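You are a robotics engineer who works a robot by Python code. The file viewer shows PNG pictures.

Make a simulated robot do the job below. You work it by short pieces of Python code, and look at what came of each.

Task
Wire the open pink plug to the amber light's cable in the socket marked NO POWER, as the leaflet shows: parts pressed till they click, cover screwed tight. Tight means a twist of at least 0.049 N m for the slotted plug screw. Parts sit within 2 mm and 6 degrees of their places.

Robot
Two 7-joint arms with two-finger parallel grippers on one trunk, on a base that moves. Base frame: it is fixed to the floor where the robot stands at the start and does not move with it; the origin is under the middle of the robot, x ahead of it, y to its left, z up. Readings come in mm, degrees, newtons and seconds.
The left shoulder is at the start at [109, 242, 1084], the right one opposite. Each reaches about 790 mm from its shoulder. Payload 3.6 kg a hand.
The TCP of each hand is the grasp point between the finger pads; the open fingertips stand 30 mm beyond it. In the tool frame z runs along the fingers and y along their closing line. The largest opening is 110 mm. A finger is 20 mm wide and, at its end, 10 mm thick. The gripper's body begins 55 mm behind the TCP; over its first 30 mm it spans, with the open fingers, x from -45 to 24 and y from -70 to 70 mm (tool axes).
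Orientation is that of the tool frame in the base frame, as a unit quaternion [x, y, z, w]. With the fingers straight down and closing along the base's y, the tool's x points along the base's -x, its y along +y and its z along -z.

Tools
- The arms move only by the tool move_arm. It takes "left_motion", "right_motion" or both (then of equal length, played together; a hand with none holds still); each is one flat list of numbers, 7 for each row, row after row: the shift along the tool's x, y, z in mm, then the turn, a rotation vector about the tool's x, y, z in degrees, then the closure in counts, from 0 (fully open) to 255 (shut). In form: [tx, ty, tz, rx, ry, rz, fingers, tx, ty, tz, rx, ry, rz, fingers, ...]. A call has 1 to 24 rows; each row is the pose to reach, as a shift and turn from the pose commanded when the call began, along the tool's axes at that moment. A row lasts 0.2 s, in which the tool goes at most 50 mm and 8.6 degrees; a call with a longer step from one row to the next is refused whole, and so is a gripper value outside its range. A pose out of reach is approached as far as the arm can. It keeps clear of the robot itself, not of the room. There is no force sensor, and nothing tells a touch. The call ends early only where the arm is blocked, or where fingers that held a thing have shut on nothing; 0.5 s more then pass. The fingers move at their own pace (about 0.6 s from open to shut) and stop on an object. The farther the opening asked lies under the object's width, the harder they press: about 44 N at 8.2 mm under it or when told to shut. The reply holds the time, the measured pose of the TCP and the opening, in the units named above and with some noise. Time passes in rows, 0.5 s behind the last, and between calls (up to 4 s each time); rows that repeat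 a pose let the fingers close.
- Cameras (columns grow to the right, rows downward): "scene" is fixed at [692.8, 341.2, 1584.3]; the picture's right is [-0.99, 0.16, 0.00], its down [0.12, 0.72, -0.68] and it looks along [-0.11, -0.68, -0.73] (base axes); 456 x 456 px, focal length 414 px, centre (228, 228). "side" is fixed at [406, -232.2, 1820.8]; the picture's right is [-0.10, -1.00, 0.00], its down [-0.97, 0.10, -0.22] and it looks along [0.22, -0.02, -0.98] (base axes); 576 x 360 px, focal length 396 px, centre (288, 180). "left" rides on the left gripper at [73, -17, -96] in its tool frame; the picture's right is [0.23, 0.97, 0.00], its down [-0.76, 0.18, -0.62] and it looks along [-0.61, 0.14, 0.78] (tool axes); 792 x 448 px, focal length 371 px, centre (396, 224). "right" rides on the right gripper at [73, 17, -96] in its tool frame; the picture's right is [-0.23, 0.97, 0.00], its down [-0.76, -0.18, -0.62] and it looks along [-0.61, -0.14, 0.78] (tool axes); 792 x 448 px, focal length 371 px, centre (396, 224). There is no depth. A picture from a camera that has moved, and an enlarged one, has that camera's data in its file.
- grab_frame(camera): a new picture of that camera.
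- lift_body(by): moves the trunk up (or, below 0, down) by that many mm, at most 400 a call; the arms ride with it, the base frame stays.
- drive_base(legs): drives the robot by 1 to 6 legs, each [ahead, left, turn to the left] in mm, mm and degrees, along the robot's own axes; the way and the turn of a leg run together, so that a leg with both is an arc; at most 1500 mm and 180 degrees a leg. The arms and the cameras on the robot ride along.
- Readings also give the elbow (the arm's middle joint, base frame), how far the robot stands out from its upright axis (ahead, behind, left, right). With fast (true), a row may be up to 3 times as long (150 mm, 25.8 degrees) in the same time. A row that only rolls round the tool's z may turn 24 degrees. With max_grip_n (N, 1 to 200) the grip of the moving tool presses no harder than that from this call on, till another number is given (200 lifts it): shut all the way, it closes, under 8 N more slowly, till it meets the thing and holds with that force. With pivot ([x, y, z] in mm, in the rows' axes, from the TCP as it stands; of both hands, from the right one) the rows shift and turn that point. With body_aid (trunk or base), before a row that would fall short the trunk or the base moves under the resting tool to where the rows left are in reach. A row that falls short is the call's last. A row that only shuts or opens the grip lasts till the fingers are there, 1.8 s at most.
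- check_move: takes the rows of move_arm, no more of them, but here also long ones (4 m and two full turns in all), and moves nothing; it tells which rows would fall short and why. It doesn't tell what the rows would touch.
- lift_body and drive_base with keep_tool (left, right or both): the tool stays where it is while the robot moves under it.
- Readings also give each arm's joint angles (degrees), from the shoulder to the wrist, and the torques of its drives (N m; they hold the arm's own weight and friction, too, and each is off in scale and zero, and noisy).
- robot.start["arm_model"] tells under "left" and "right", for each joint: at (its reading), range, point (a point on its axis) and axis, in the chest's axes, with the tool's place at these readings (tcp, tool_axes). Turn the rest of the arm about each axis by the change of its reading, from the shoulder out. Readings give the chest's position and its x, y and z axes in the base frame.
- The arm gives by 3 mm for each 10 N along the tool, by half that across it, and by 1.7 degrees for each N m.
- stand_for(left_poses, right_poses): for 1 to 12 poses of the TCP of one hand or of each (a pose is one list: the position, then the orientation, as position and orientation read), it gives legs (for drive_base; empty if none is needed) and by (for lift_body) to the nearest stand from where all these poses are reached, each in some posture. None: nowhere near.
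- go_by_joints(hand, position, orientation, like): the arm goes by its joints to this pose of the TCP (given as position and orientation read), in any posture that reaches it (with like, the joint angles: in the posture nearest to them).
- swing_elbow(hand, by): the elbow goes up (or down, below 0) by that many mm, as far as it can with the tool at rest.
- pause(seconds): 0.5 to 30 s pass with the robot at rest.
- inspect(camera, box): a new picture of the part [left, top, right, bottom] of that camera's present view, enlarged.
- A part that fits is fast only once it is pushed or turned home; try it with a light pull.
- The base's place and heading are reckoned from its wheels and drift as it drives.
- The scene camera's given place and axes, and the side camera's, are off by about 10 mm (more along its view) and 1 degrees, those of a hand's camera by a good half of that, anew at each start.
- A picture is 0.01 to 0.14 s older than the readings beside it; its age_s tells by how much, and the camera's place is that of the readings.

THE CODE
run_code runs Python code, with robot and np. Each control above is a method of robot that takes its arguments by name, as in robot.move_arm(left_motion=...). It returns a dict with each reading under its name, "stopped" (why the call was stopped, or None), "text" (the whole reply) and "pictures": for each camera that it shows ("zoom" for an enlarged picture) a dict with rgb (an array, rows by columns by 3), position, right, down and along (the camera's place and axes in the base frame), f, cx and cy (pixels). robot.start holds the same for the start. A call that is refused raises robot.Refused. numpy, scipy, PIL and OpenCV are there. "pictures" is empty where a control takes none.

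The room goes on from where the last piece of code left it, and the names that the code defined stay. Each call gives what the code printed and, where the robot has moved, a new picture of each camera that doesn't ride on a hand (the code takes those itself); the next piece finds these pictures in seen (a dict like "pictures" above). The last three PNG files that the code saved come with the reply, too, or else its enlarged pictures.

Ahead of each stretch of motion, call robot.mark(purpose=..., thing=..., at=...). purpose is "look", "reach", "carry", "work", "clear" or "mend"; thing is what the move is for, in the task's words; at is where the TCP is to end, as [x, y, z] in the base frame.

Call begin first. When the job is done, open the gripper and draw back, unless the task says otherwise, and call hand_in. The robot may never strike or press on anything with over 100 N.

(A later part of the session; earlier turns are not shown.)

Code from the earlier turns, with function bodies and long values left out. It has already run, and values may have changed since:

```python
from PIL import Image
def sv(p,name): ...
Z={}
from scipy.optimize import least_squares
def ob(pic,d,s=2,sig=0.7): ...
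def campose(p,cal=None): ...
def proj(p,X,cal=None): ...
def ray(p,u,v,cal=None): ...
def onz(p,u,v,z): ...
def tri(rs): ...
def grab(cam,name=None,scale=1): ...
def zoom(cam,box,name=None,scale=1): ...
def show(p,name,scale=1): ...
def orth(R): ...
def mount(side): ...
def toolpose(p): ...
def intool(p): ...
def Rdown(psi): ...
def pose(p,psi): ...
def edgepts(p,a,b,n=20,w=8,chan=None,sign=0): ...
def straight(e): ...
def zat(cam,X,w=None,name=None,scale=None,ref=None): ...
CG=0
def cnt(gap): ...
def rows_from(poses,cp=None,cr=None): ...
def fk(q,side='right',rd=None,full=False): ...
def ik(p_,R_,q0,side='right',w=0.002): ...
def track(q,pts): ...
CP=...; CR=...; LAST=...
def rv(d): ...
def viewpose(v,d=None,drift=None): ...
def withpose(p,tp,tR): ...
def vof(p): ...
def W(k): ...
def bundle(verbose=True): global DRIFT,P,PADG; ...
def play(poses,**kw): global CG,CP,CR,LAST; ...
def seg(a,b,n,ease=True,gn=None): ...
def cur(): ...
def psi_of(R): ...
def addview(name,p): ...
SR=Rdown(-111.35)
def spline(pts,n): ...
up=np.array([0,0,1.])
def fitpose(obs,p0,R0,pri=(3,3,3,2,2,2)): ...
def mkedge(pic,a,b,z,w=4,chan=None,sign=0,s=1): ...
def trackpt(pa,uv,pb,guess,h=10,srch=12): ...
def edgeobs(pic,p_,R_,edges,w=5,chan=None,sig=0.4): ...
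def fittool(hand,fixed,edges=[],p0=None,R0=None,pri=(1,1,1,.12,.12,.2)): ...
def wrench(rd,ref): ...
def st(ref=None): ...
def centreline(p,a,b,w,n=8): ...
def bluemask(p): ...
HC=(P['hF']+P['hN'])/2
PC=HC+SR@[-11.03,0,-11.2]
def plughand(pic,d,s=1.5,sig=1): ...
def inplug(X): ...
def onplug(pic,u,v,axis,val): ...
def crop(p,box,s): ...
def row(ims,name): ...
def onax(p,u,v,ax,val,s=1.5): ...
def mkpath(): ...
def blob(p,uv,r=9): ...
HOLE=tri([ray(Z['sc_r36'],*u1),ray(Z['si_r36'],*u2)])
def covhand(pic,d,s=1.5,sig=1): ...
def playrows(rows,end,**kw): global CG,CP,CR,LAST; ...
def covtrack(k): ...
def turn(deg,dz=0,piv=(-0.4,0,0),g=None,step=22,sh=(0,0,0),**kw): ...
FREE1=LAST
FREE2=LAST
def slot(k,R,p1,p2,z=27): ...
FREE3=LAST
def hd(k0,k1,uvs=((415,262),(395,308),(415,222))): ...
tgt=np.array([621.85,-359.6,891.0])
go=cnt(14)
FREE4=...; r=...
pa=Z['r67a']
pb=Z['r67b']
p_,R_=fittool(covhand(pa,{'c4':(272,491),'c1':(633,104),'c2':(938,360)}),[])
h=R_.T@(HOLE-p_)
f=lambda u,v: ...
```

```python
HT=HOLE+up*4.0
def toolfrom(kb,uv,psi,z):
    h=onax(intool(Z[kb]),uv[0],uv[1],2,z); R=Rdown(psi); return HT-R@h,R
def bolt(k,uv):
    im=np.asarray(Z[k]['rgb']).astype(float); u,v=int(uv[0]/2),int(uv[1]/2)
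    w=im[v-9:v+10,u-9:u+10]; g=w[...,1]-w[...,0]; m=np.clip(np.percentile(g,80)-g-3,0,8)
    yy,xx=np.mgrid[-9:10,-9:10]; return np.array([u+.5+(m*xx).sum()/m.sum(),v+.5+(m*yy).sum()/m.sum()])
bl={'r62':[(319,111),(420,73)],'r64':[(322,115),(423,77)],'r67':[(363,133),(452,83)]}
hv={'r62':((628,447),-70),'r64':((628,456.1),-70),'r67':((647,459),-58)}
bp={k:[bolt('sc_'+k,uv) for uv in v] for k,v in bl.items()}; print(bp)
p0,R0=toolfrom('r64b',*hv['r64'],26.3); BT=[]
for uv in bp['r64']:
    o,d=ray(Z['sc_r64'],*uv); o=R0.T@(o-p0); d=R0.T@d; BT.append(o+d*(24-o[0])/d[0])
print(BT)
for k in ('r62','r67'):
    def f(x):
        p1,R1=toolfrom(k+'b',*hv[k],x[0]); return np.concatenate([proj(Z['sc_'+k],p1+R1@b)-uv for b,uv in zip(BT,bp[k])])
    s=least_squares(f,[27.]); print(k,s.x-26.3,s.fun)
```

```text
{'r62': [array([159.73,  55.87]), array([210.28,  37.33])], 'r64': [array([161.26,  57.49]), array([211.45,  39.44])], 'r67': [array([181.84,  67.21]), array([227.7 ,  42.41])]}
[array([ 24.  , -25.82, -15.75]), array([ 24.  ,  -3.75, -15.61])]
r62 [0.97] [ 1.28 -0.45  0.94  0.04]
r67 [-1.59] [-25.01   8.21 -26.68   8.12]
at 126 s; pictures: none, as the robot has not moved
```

```python
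a=onax(intool(Z['r67b']),327,266,2,29); b=onax(intool(Z['r64b']),410,250,2,29); print(a,b,a-b)
for dy in (-3.7,-3.83,-3.95):
    def f(x):
        p1,R1=toolfrom('r67b',*hv['r67'],x[0]); return np.concatenate([proj(Z['sc_r67'],p1+R1@(b+[0,dy,0]))-uv for b,uv in zip(BT,bp['r67'])])
    s=least_squares(f,[27.]); print(dy,s.x-26.3,s.fun)
```

```text
[ 10.37 -10.98  29.  ] [10.37 -7.28 29.  ] [ 0.01 -3.7   0.  ]
-3.7 [-1.01] [-33.04  10.79 -34.54  10.63]
-3.83 [-0.99] [-33.32  10.88 -34.82  10.71]
-3.95 [-0.97] [-33.58  10.97 -35.08  10.8 ]
at 126 s; pictures: none, as the robot has not moved
```

```python
for xf in (-20,-22,-24,-26):
    BT=[]
    for uv in bp['r64']:
        o,d=ray(Z['sc_r64'],*uv); o=R0.T@(o-p0); d=R0.T@d; BT.append(o+d*(xf-o[0])/d[0])
    for k in ('r62','r67'):
        def f(x):
            p1,R1=toolfrom(k+'b',*hv[k],x[0]); return np.concatenate([proj(Z['sc_'+k],p1+R1@b)-uv for b,uv in zip(BT,bp[k])])
        s=least_squares(f,[27.]); print(xf,BT[0],k,s.x-26.3,s.fun)
```

```text
-20 [-20.   -44.47 -60.89] r62 [0.93] [ 1.29 -0.45  0.96  0.04]
-20 [-20.   -44.47 -60.89] r67 [0.16] [-0.02  0.3  -1.98  0.31]
-22 [-22.   -45.32 -62.94] r62 [0.93] [ 1.29 -0.45  0.96  0.04]
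-22 [-22.   -45.32 -62.94] r67 [0.23] [ 1.2  -0.08 -0.77 -0.07]
-24 [-24.   -46.17 -64.99] r62 [0.92] [ 1.29 -0.45  0.96  0.04]
-24 [-24.   -46.17 -64.99] r67 [0.31] [ 2.43 -0.46  0.44 -0.44]
-26 [-26.   -47.02 -67.05] r62 [0.92] [ 1.29 -0.45  0.96  0.04]
-26 [-26.   -47.02 -67.05] r67 [0.39] [ 3.67 -0.85  1.67 -0.83]
at 126 s; pictures: none, as the robot has not moved
```

```python
tgt=CP+CR@np.array([-1.0,0.65,-0.5])
robot.mark(purpose='work',thing='slotted plug screw',at=[float(v) for v in tgt])
r=play([(tgt,CR,CG),(tgt,CR,255.)])
st(FREE4)
Z['r68a']=zoom('right',[265,100,525,247])
Z['r68b']=zoom('right',[326,145,458,220],'r68b.png',1.5)
Z['sc_r68']=zat('scene',PC+SR@np.array([-30,0,0]),name='sc_r68.png'); covtrack('sc_r68')
print([(trackpt(Z['sc_r67'],uv,Z['sc_r68'],uv,10,10)[0]-uv).round(2) for uv in bp['r67']])
```

```text
t 126.9 stopped None cmd [ 620.77 -359.1   891.5 ] err [-0.47  0.5   1.6 ] rot [ 0.16  0.04 -0.  ] gap 6.0 
   q [70.9, 81.9, -53.6, 113.1, -131.5, 115.9, 49.2] tau [8.0, 5.23, 6.45, -0.77, 0.24, 0.34, -0.12]
   fk [ 621.14 -360.14  892.14] fk-cmd (tool) [ 1.09  0.24 -0.64] F [-0.2   1.33 -0.08]
sc_r68 [array([-0.87, -0.06]), array([-0.06,  0.18]), array([ 0.05, -0.08]), array([ 0.11, -0.19]), array([ 0.13, -0.59]), array([0.01, 0.06])]
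[array([ 4.75, -1.96]), array([ 4.3 , -1.09])]
at 127 s; pictures: scene, side, r68b.png, sc_r68.png
```

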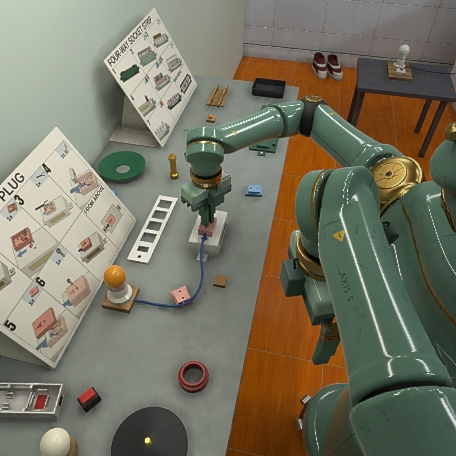

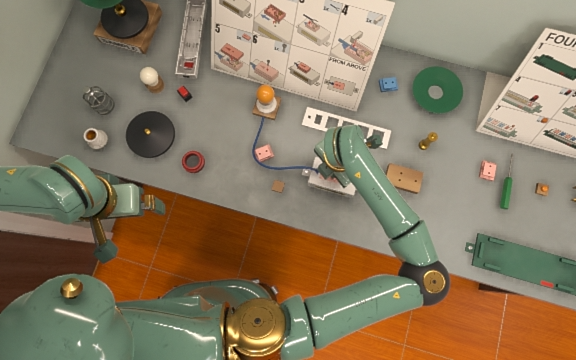

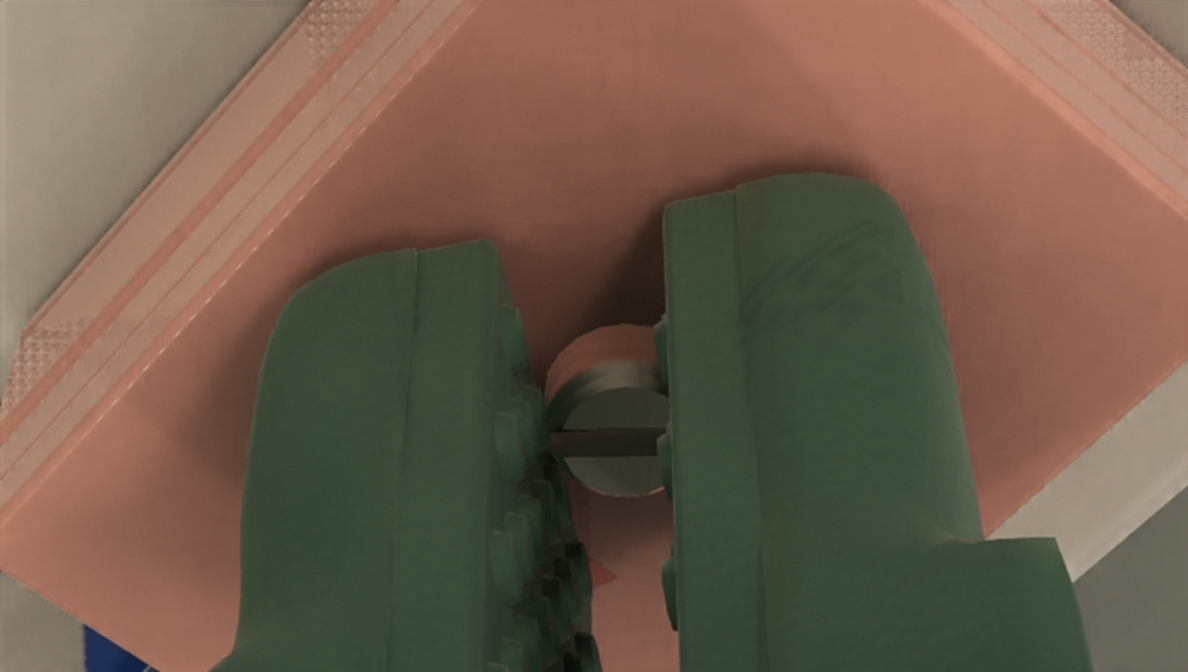

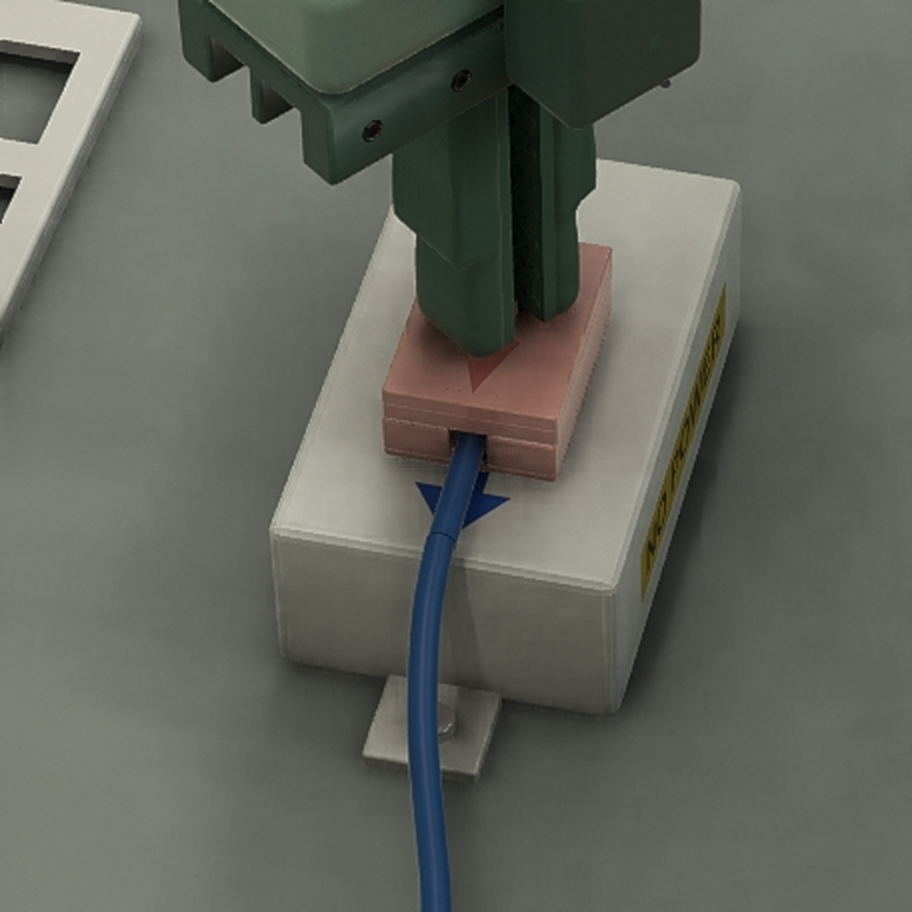

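```python
BT=[]
for uv in bp['r64']:
    o,d=ray(Z['sc_r64'],*uv); o=R0.T@(o-p0); d=R0.T@d; BT.append(o+d*(-22-o[0])/d[0])
bp['r68']=[trackpt(Z['sc_r67'],uv,Z['sc_r68'],uv,10,10)[0] for uv in bp['r67']]
hv['r68']=((627,442),-58)
def relz(k):
    def f(x):
        p1,R1=toolfrom(k+'b',*hv[k],x[0]); return np.concatenate([proj(Z['sc_'+k],p1+R1@b)-uv for b,uv in zip(BT,bp[k])])
    s=least_squares(f,[27.]); print(k,s.x-26.3,s.fun)
relz('r68')
robot.mark(purpose='work',thing='slotted plug screw',at=[float(v) for v in CP])
r=turn(64,dz=0.1,piv=(0,0,0),step=13)
st(FREE4)
Z['r69a']=zoom('right',[265,100,525,247],'r69a.png',1.5)
Z['r69b']=zoom('right',[326,145,458,220])
row([crop(Z[k],(345,205,465,365),4) for k in ('r68b','r69b')],'cmp.png')
Z['sc_r69']=zat('scene',PC+SR@np.array([-30,0,0]),name='sc_r69.png'); covtrack('sc_r69')
```

```text
r68 [0.78] [-0.8   0.9  -2.34  0.04]
t 128.3 stopped None cmd [ 620.77 -359.1   891.4 ] -122.0 err [ 1.23 -0.1   0.2 ] rot [-0.1  -0.06  0.  ] gap 6.0 
   q [69.5, 81.4, -51.9, 113.0, -132.3, 116.8, 112.9] tau [7.28, 5.11, 6.3, -1.25, 0.16, 0.01, -0.1]
   fk [ 621.46 -359.35  892.71] fk-cmd (tool) [-0.15 -0.73 -1.31] F [-0.05 -0.48  2.  ]
sc_r69 [array([-0.72,  0.47]), array([-0.39,  0.91]), array([-0.64,  0.59]), array([-0.63,  0.15]), array([-0.69,  0.36]), array([0.02, 0.04])]
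at 128 s; pictures: scene, side, r69a.png, cmp.png, sc_r69.png
```

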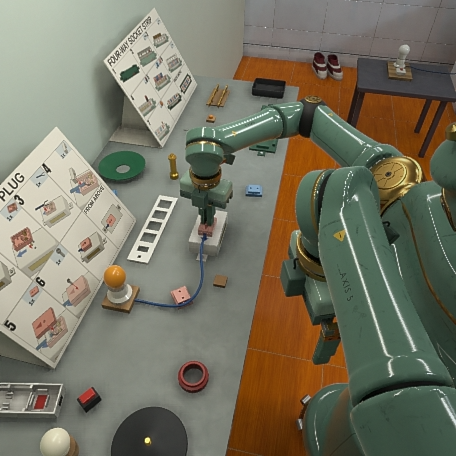

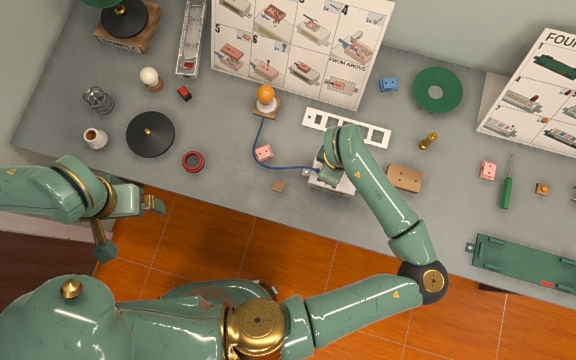

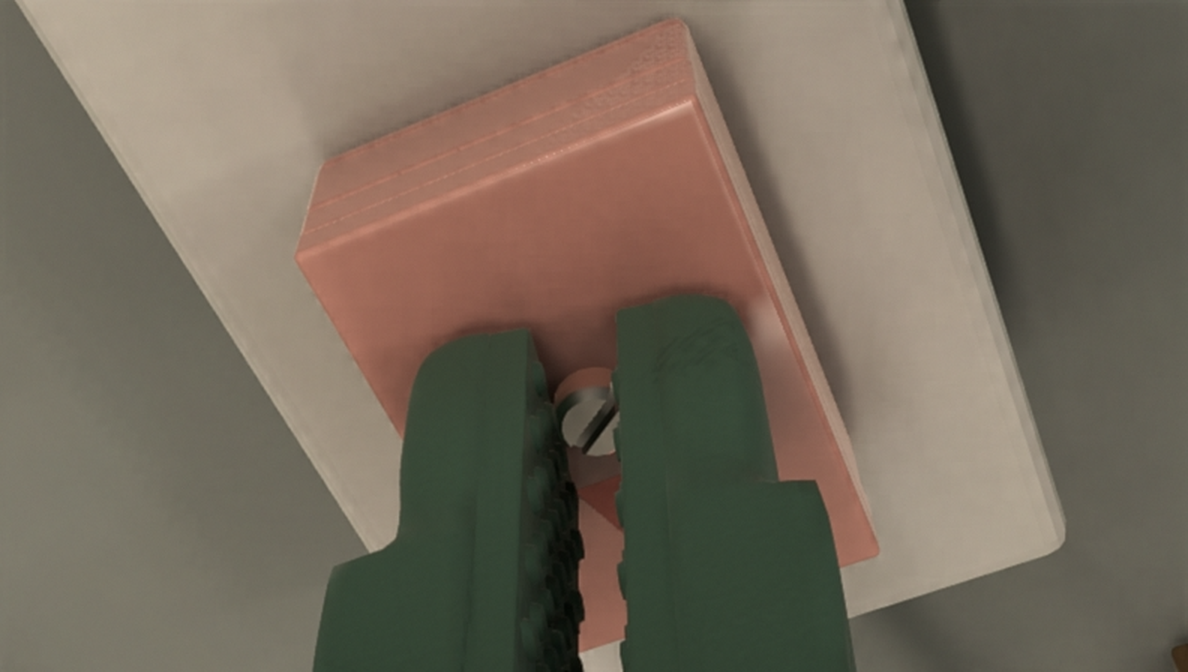

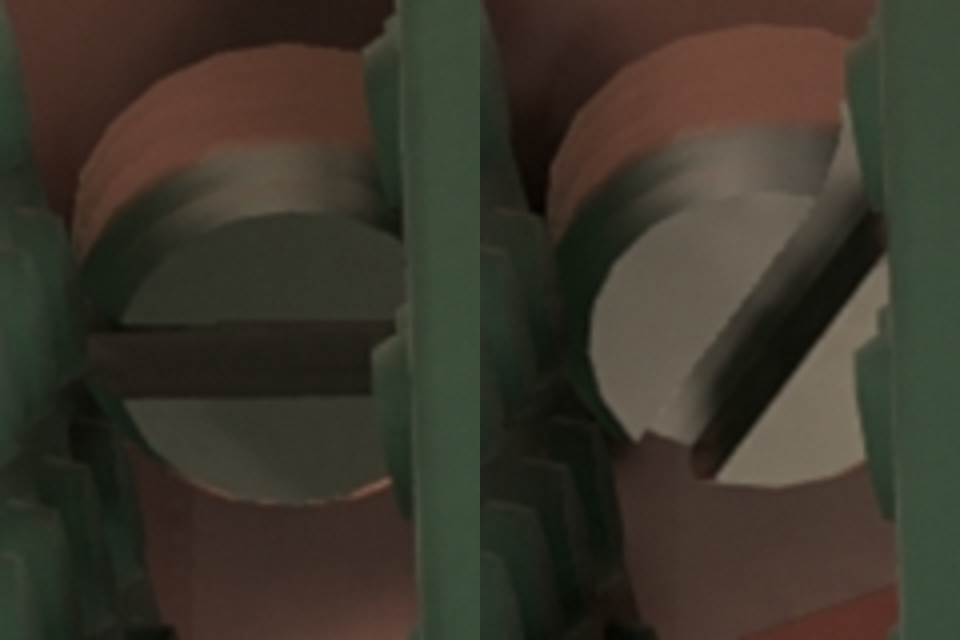

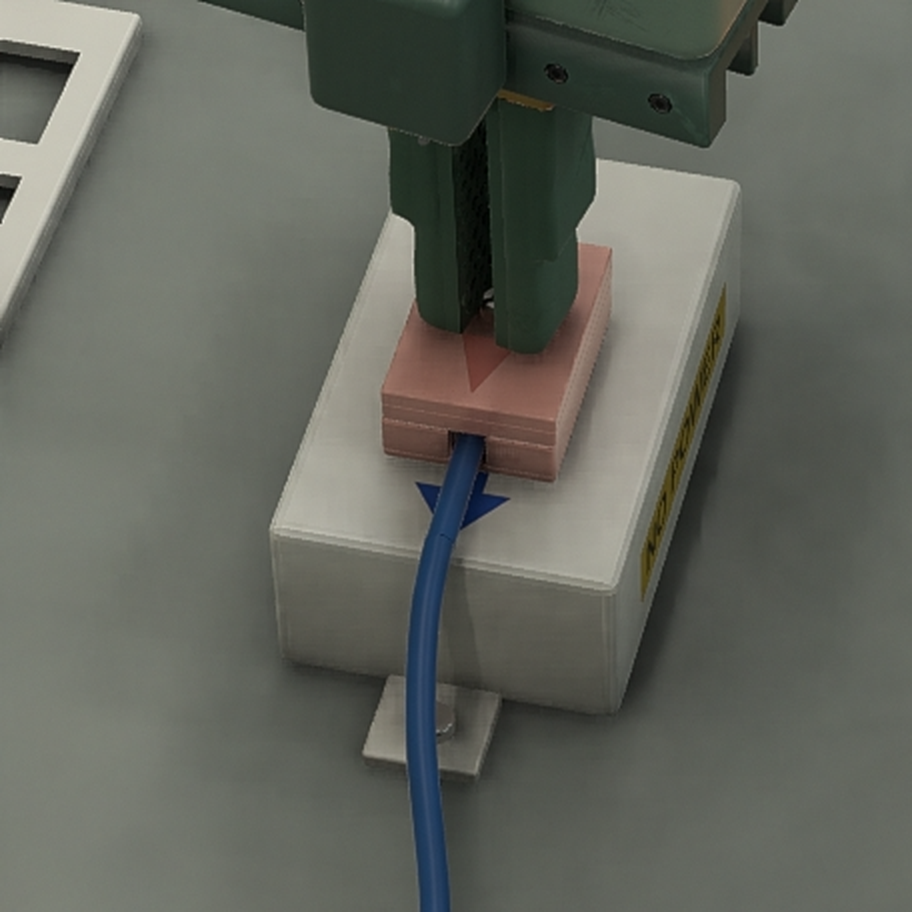

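```python
print(slot('r69b',CR,(650-480,425),(818-480,198)), slot('r69b',CR,(718-480,476),(884-480,256)))
p_,R_=fittool(covhand(Z['r69a'],{'c1':(293,258),'c2':(694,94),'c3':(882,555)}),[])
print('hole in tool',R_.T@(HOLE-p_))
REF69=LAST; CP69=CP.copy()
robot.mark(purpose='work',thing='slotted plug screw',at=[float(v) for v in CP69-up*7.5])
r=play([(CP69-up*d,CR,255.) for d in (3,5.7,7.5)])
st(REF69)
Z['r70b']=zoom('right',[326,145,458,220])
row([crop(Z[k],(345,205,465,365),4) for k in ('r69b','r70b')],'cmp.png')
hd('r69b','r70b',((415,255),(390,312),(400,222),(449,137),(325,160)))
```

```text
(np.float64(44.2), np.float64(13.8)) (np.float64(44.4), np.float64(13.6))
tool d (vs fk) [ 0.5   0.79  0.49 -0.01  0.03  0.19] res [-0.6 -0.5  0.9  0.8 -0.2 -0.4]
hole in tool [ 0.57  0.19 31.19]
t 129.1 stopped None cmd [ 620.77 -359.1   883.9 ] err [ 1.03 -0.    7.6 ] rot [ 0.41 -0.03  0.2 ] gap 6.0 
   q [69.1, 81.6, -51.8, 113.1, -132.1, 115.9, 113.4] tau [1.33, 3.93, 1.37, -0.52, 0.59, 0.25, -0.06]
   fk [ 621.25 -357.52  892.22] fk-cmd (tool) [-1.59  0.43 -8.32] F [-0.58  1.85 15.59]
r69b r70b [array([0.22, 0.29]), array([-0.06, -0.02]), array([ 0.14, -0.03]), array([-0.03,  0.01]), array([ 0.02, -0.15])]
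at 129 s; pictures: scene, side, cmp.png
```

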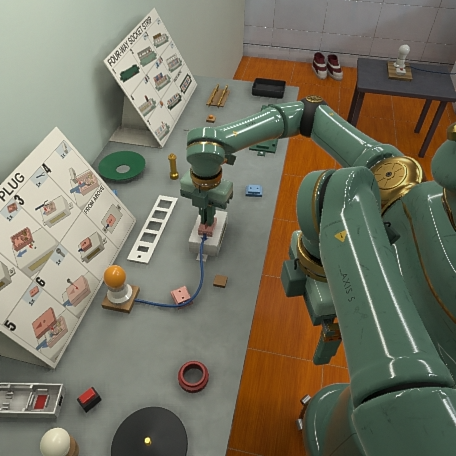

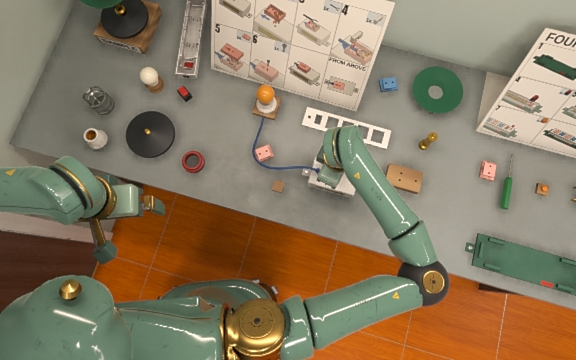

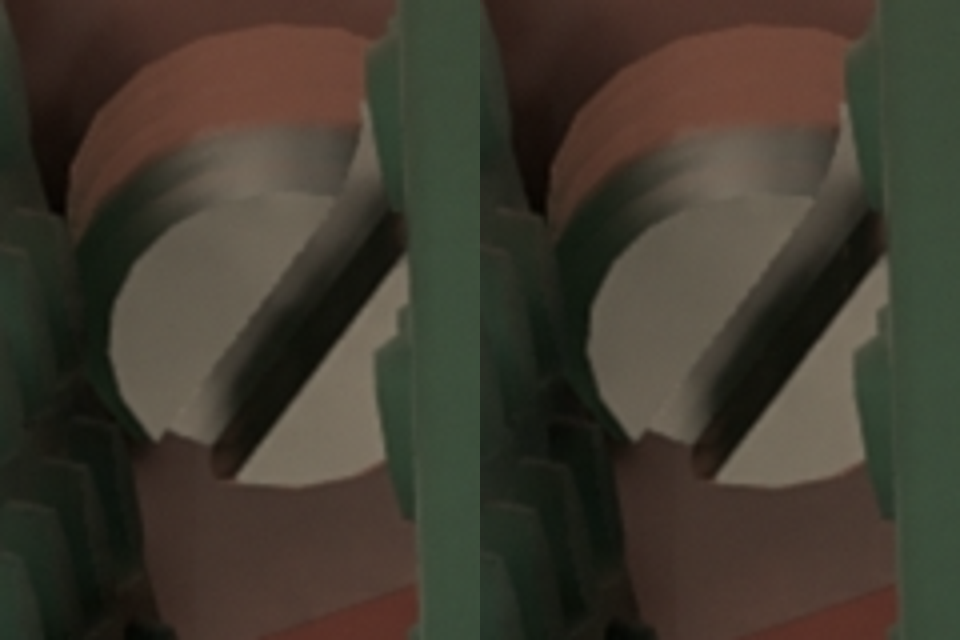

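```python
robot.mark(purpose='work',thing='slotted plug screw',at=[float(v) for v in CP69-up*12])
for k,d in (('r71b',9.7),('r72b',12)):
    r=play([(CP69-up*d,CR,255.)])
    st(REF69); print('   vs free',wrench(LAST,FREE4))
    Z[k]=zoom('right',[326,145,458,220])
    hd('r69b',k,((415,255),(390,312),(400,222),(449,137),(325,160)))
    if abs(trackpt(Z['r69b'],(415,255),Z[k],(415,255),10,20)[0][1]-255)>2: break
row([crop(Z[j],(345,205,465,365),4) for j in ('r69b',k)],'cmp.png')
Z['sc_r72']=zat('scene',PC+SR@np.array([-30,0,0]),name='sc_r72.png'); covtrack('sc_r72')
```

```text
t 129.6 stopped None cmd [ 620.77 -359.1   881.7 ] err [ 0.93 -0.    9.8 ] rot [ 0.62 -0.18  0.2 ] gap 6.0 
   q [68.9, 81.7, -51.7, 113.2, -132.1, 115.6, 113.6] tau [-0.74, 2.94, -0.66, -0.59, 0.57, 0.2, -0.06]
   fk [ 620.86 -357.67  892.16] fk-cmd (tool) [ -1.25   0.68 -10.46] F [-0.85  1.65 22.38]
   vs free [-0.9   1.17 24.4 ]
r69b r71b [array([0.24, 0.23]), array([-0.12,  0.05]), array([ 0.54, -0.16]), array([-0.05,  0.07]), array([ 0.01, -0.17])]
t 129.9 stopped None cmd [ 620.77 -359.1   879.4 ] err [ 0.93 -0.   12.1 ] rot [ 0.62 -0.18  0.2 ] gap 6.0 
   q [68.9, 81.7, -51.7, 113.2, -132.1, 115.5, 113.6] tau [-1.37, 2.46, -1.42, -0.94, 0.57, 0.25, -0.09]
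   fk [ 621.13 -357.74  892.09] fk-cmd (tool) [ -1.34   0.41 -12.69] F [-0.62  1.76 24.68]
   vs free [-0.67  1.28 26.69]
r69b r72b [array([ 0.57, -0.24]), array([-0.13,  0.13]), array([ 0.67, -0.1 ]), array([-0.03,  0.04]), array([-0.  , -0.17])]
sc_r72 [array([-0.77,  0.29]), array([-0.2 ,  0.98]), array([-0.49,  0.41]), array([-0.12,  0.13]), array([-0.3 , -0.25]), array([0.02, 0.04])]
at 130 s; pictures: scene, side, cmp.png, sc_r72.png
```

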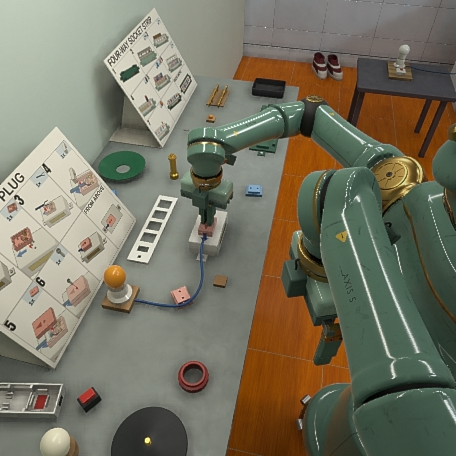

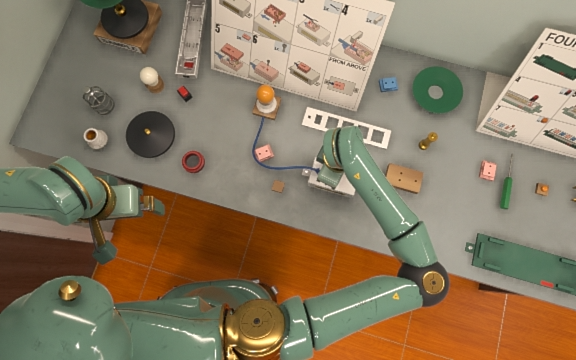

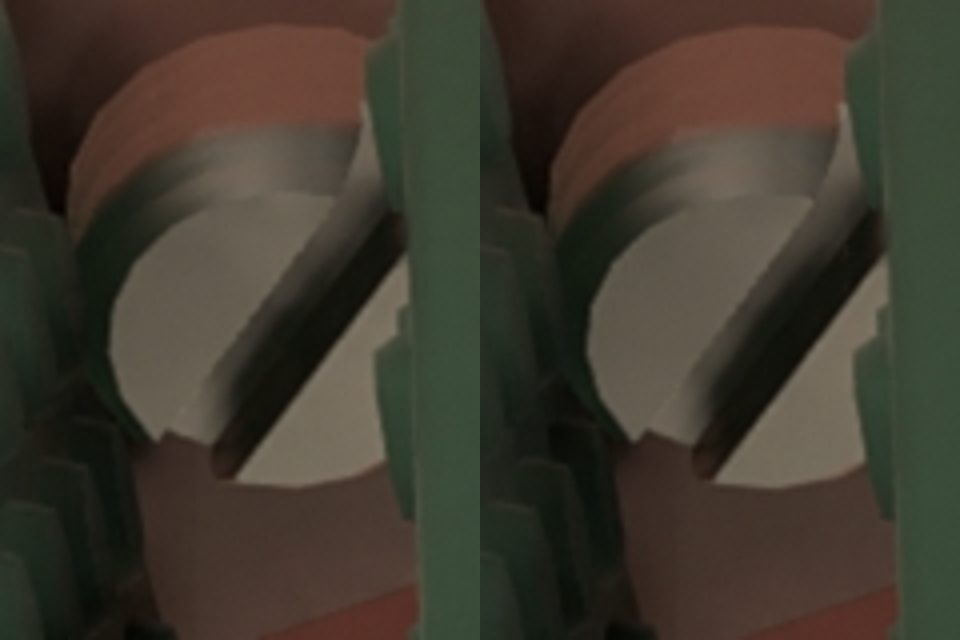

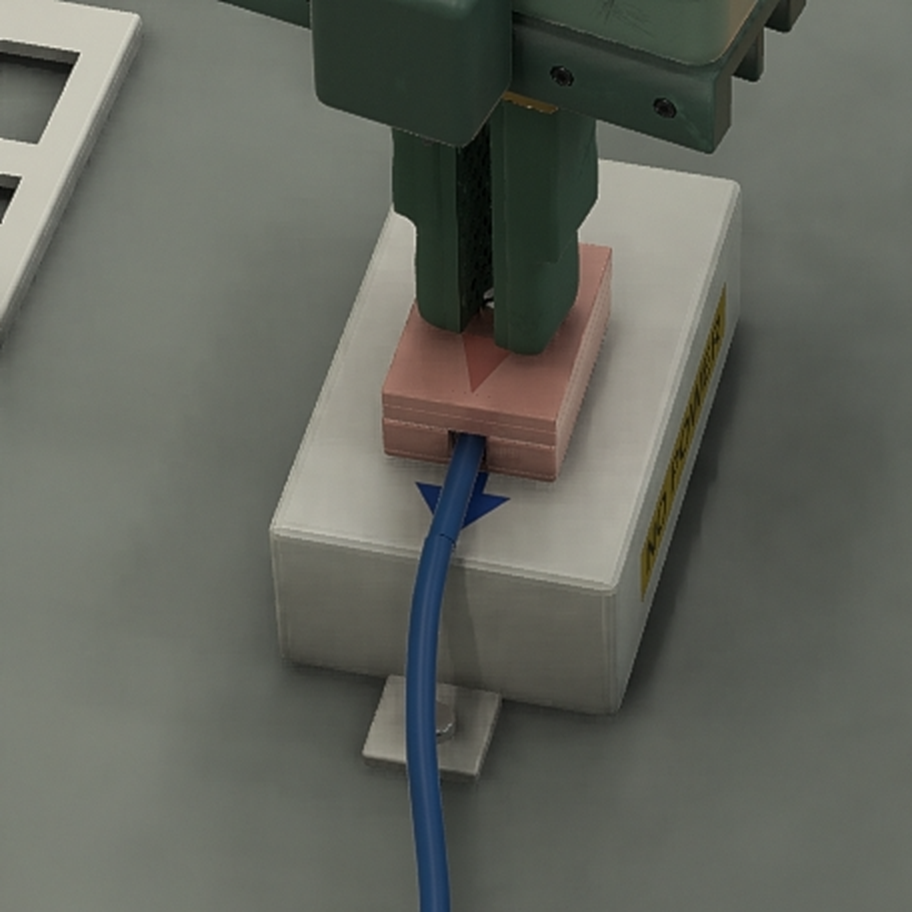

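```python
end=CP69+np.array([-70,-35,140.])
robot.mark(purpose='clear',thing='slotted plug screw',at=[float(v) for v in end])
n0=CP69+np.array([0.4,0,0.2]); g1=cnt(24); g2=cnt(80)
out=[(CP69-up*5,CR,255.),(n0,CR,255.),(n0,CR,g1)]
for d,g in (((0,0,10),g1),((-3,-1,34),cnt(40)),((-16,-8,68),cnt(60)),((-38,-19,103),g2),((-60,-30,129),g2),((-70,-35,140),g2)):
    out.append((CP69+np.array(d,float),CR,g))
c=robot.check_move(right_motion=rows_from(out))['text']; print(c[:300])
if 'every row' in c:
    r=play(out)
    st()
    Z['sc_end']=zat('scene',PC+SR@np.array([-30,0,0]),name='sc_end.png'); covtrack('sc_end')
    Z['sd_end']=zat('side',HC,name='sd_end.png')
    Z['r_end']=zat('right',HOLE,name='r_end.png')
```

```text
every row is in reach
t 132.5 stopped None cmd [ 550.77 -394.1  1031.4 ] err [ 0.43 -0.7   1.3 ] rot [ 0.31 -0.09  0.1 ] gap 79.9 
   q [84.7, 92.7, -43.2, 115.5, -138.9, 150.3, 86.0] tau [4.76, 2.93, 5.96, -2.31, 0.08, 0.22, -0.17]
   fk [ 550.55 -396.48 1034.64] fk-cmd (tool) [ 2.14 -1.08 -3.24] F 
sc_end [array([-0.45,  0.14]), array([-0.35,  0.92]), array([-0.49,  0.36]), array([-0.06,  0.1 ]), array([-0.38, -0.24]), array([-0.05, -0.05])]
at 133 s; pictures: scene, side, sc_end.png, sd_end.png, r_end.png
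```

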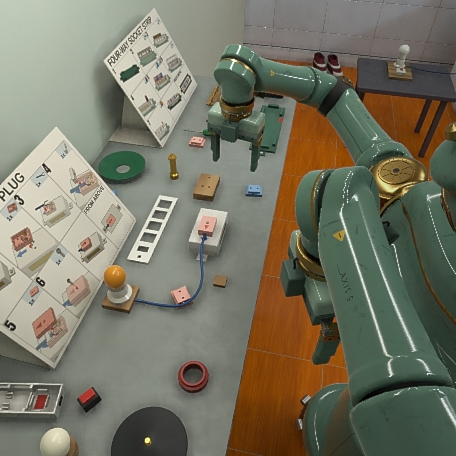

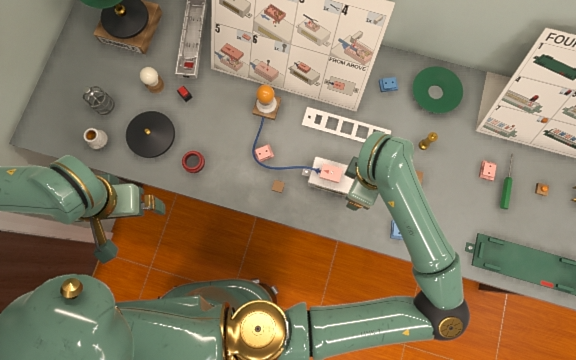

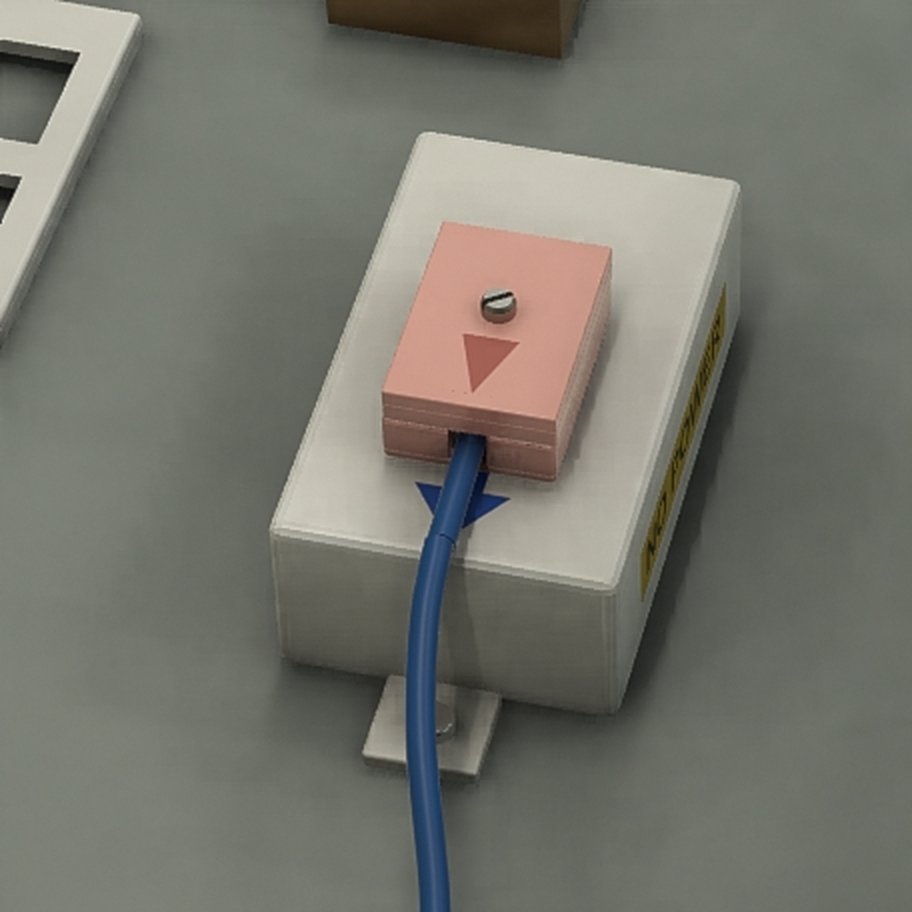

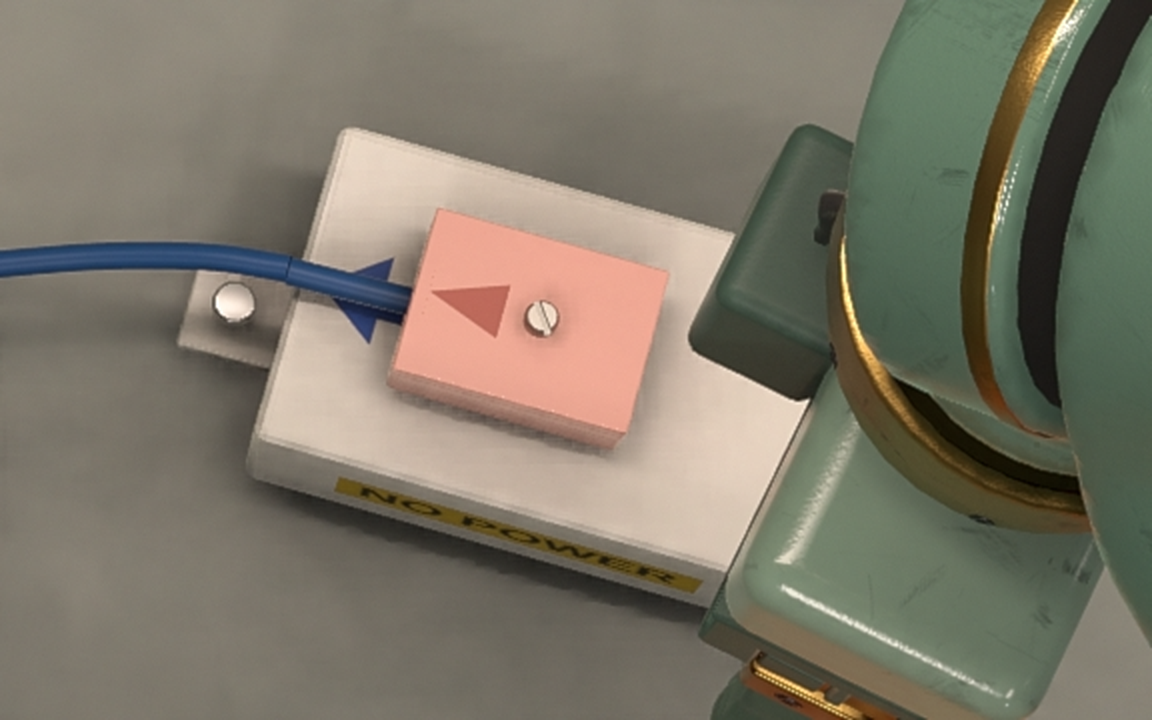

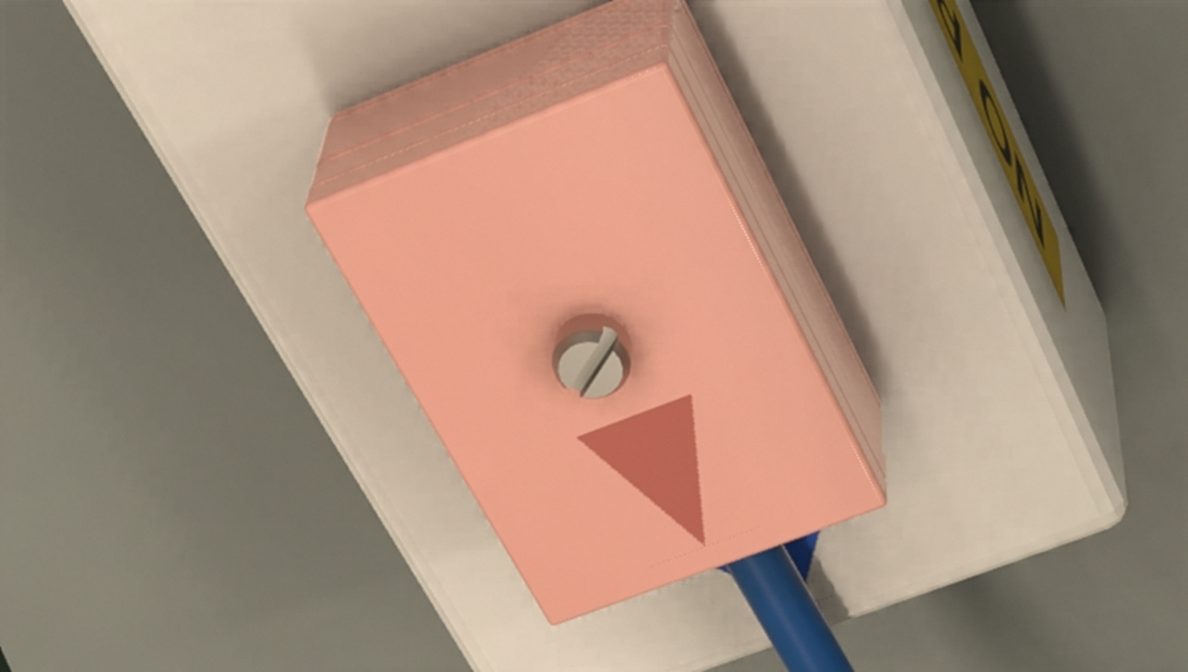

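```python
A=onax(Z['r_end'],584,396,2,865);B=onax(Z['r_end'],617,348,2,865); d=B-A; print('slot heading',np.degrees(np.arctan2(d[1],d[0]))%180)
s0=robot.start['pictures']; 
now={c:grab(c) for c in ('scene','side')}
row([crop(s0['scene'],(0,0,330,456),2),crop(now['scene'],(0,0,330,456),2)],'cmp_scene.png')
a,b=crop(s0['side'],(0,0,576,300),2),crop(now['side'],(0,0,576,300),2)
o=Image.new('RGB',(a.width,a.height*2)); o.paste(a,(0,0)); o.paste(b,(0,a.height)); o.save('cmp_side.png')
zoom('side',[205,0,400,122],'leaf.png',2);
```

```text
slot heading 12.809434944172153
at 133 s; pictures: cmp_scene.png, cmp_side.png, leaf.png
```

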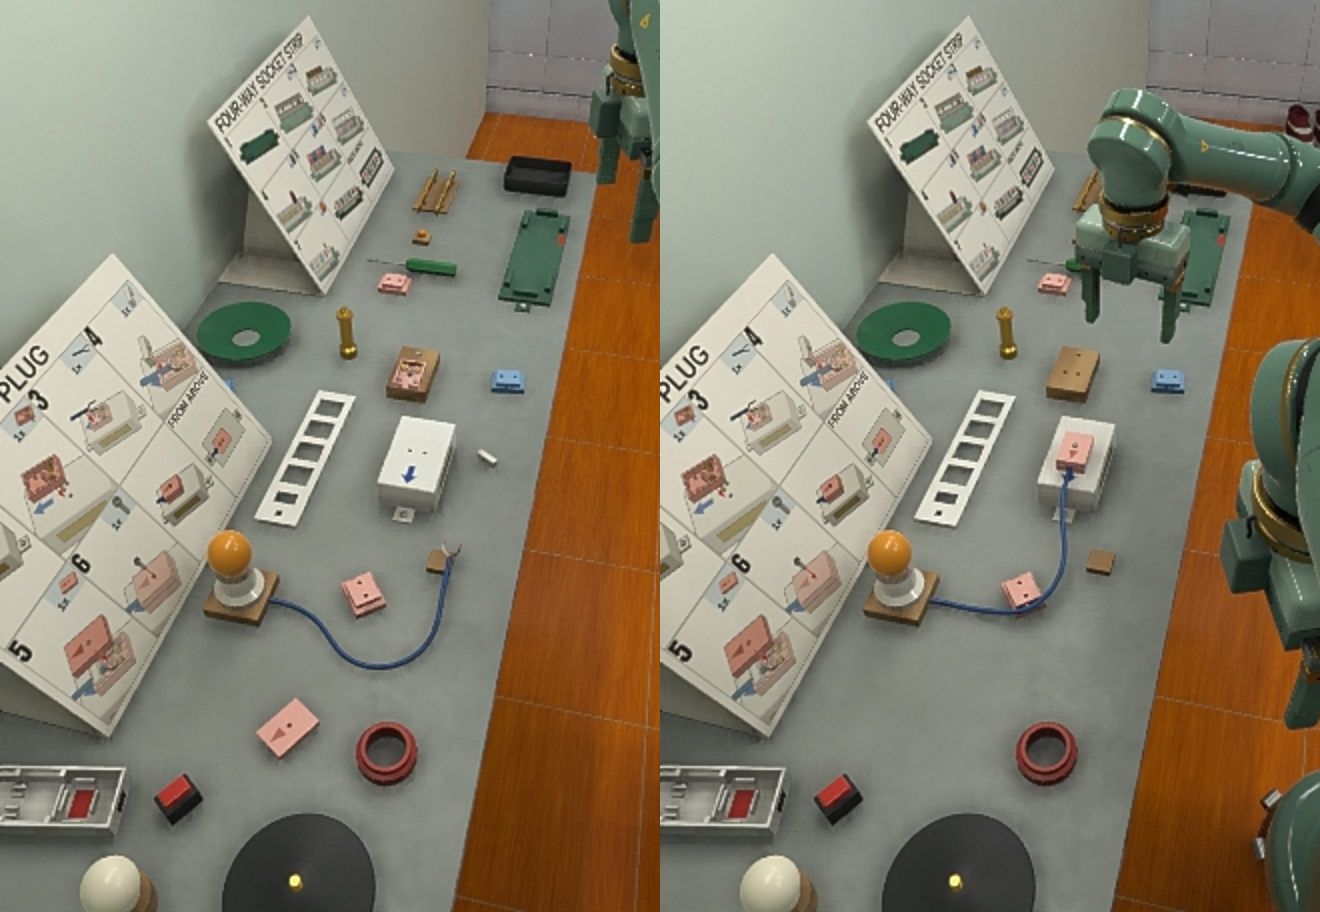

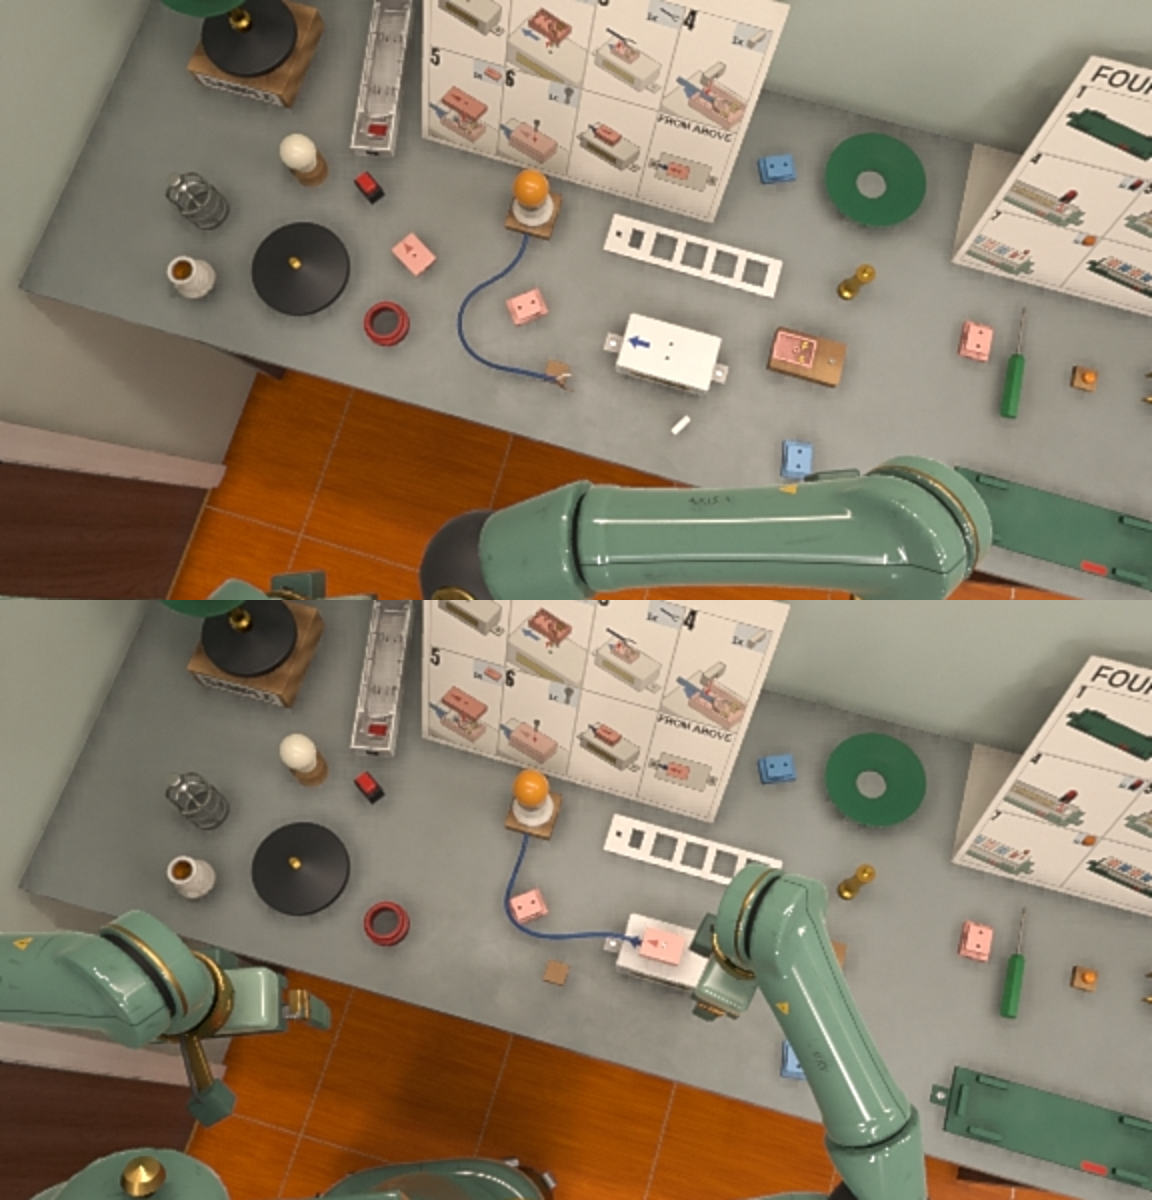

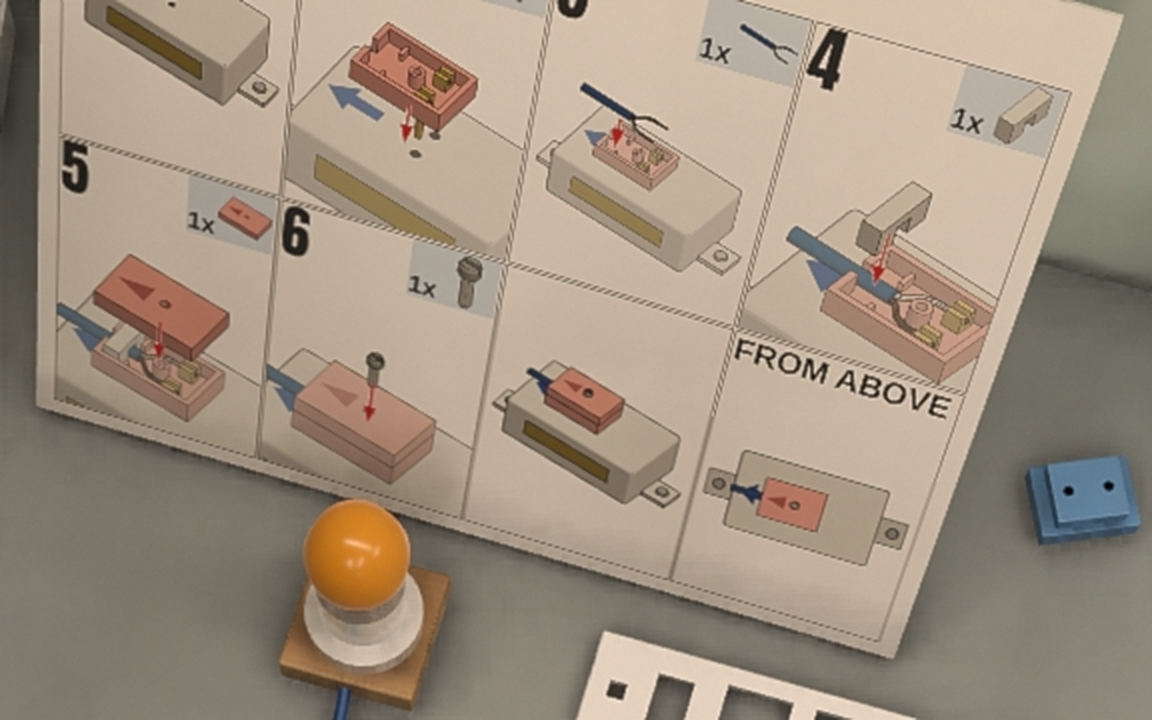

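Request:
hand_in()

```text
Handed in.
```

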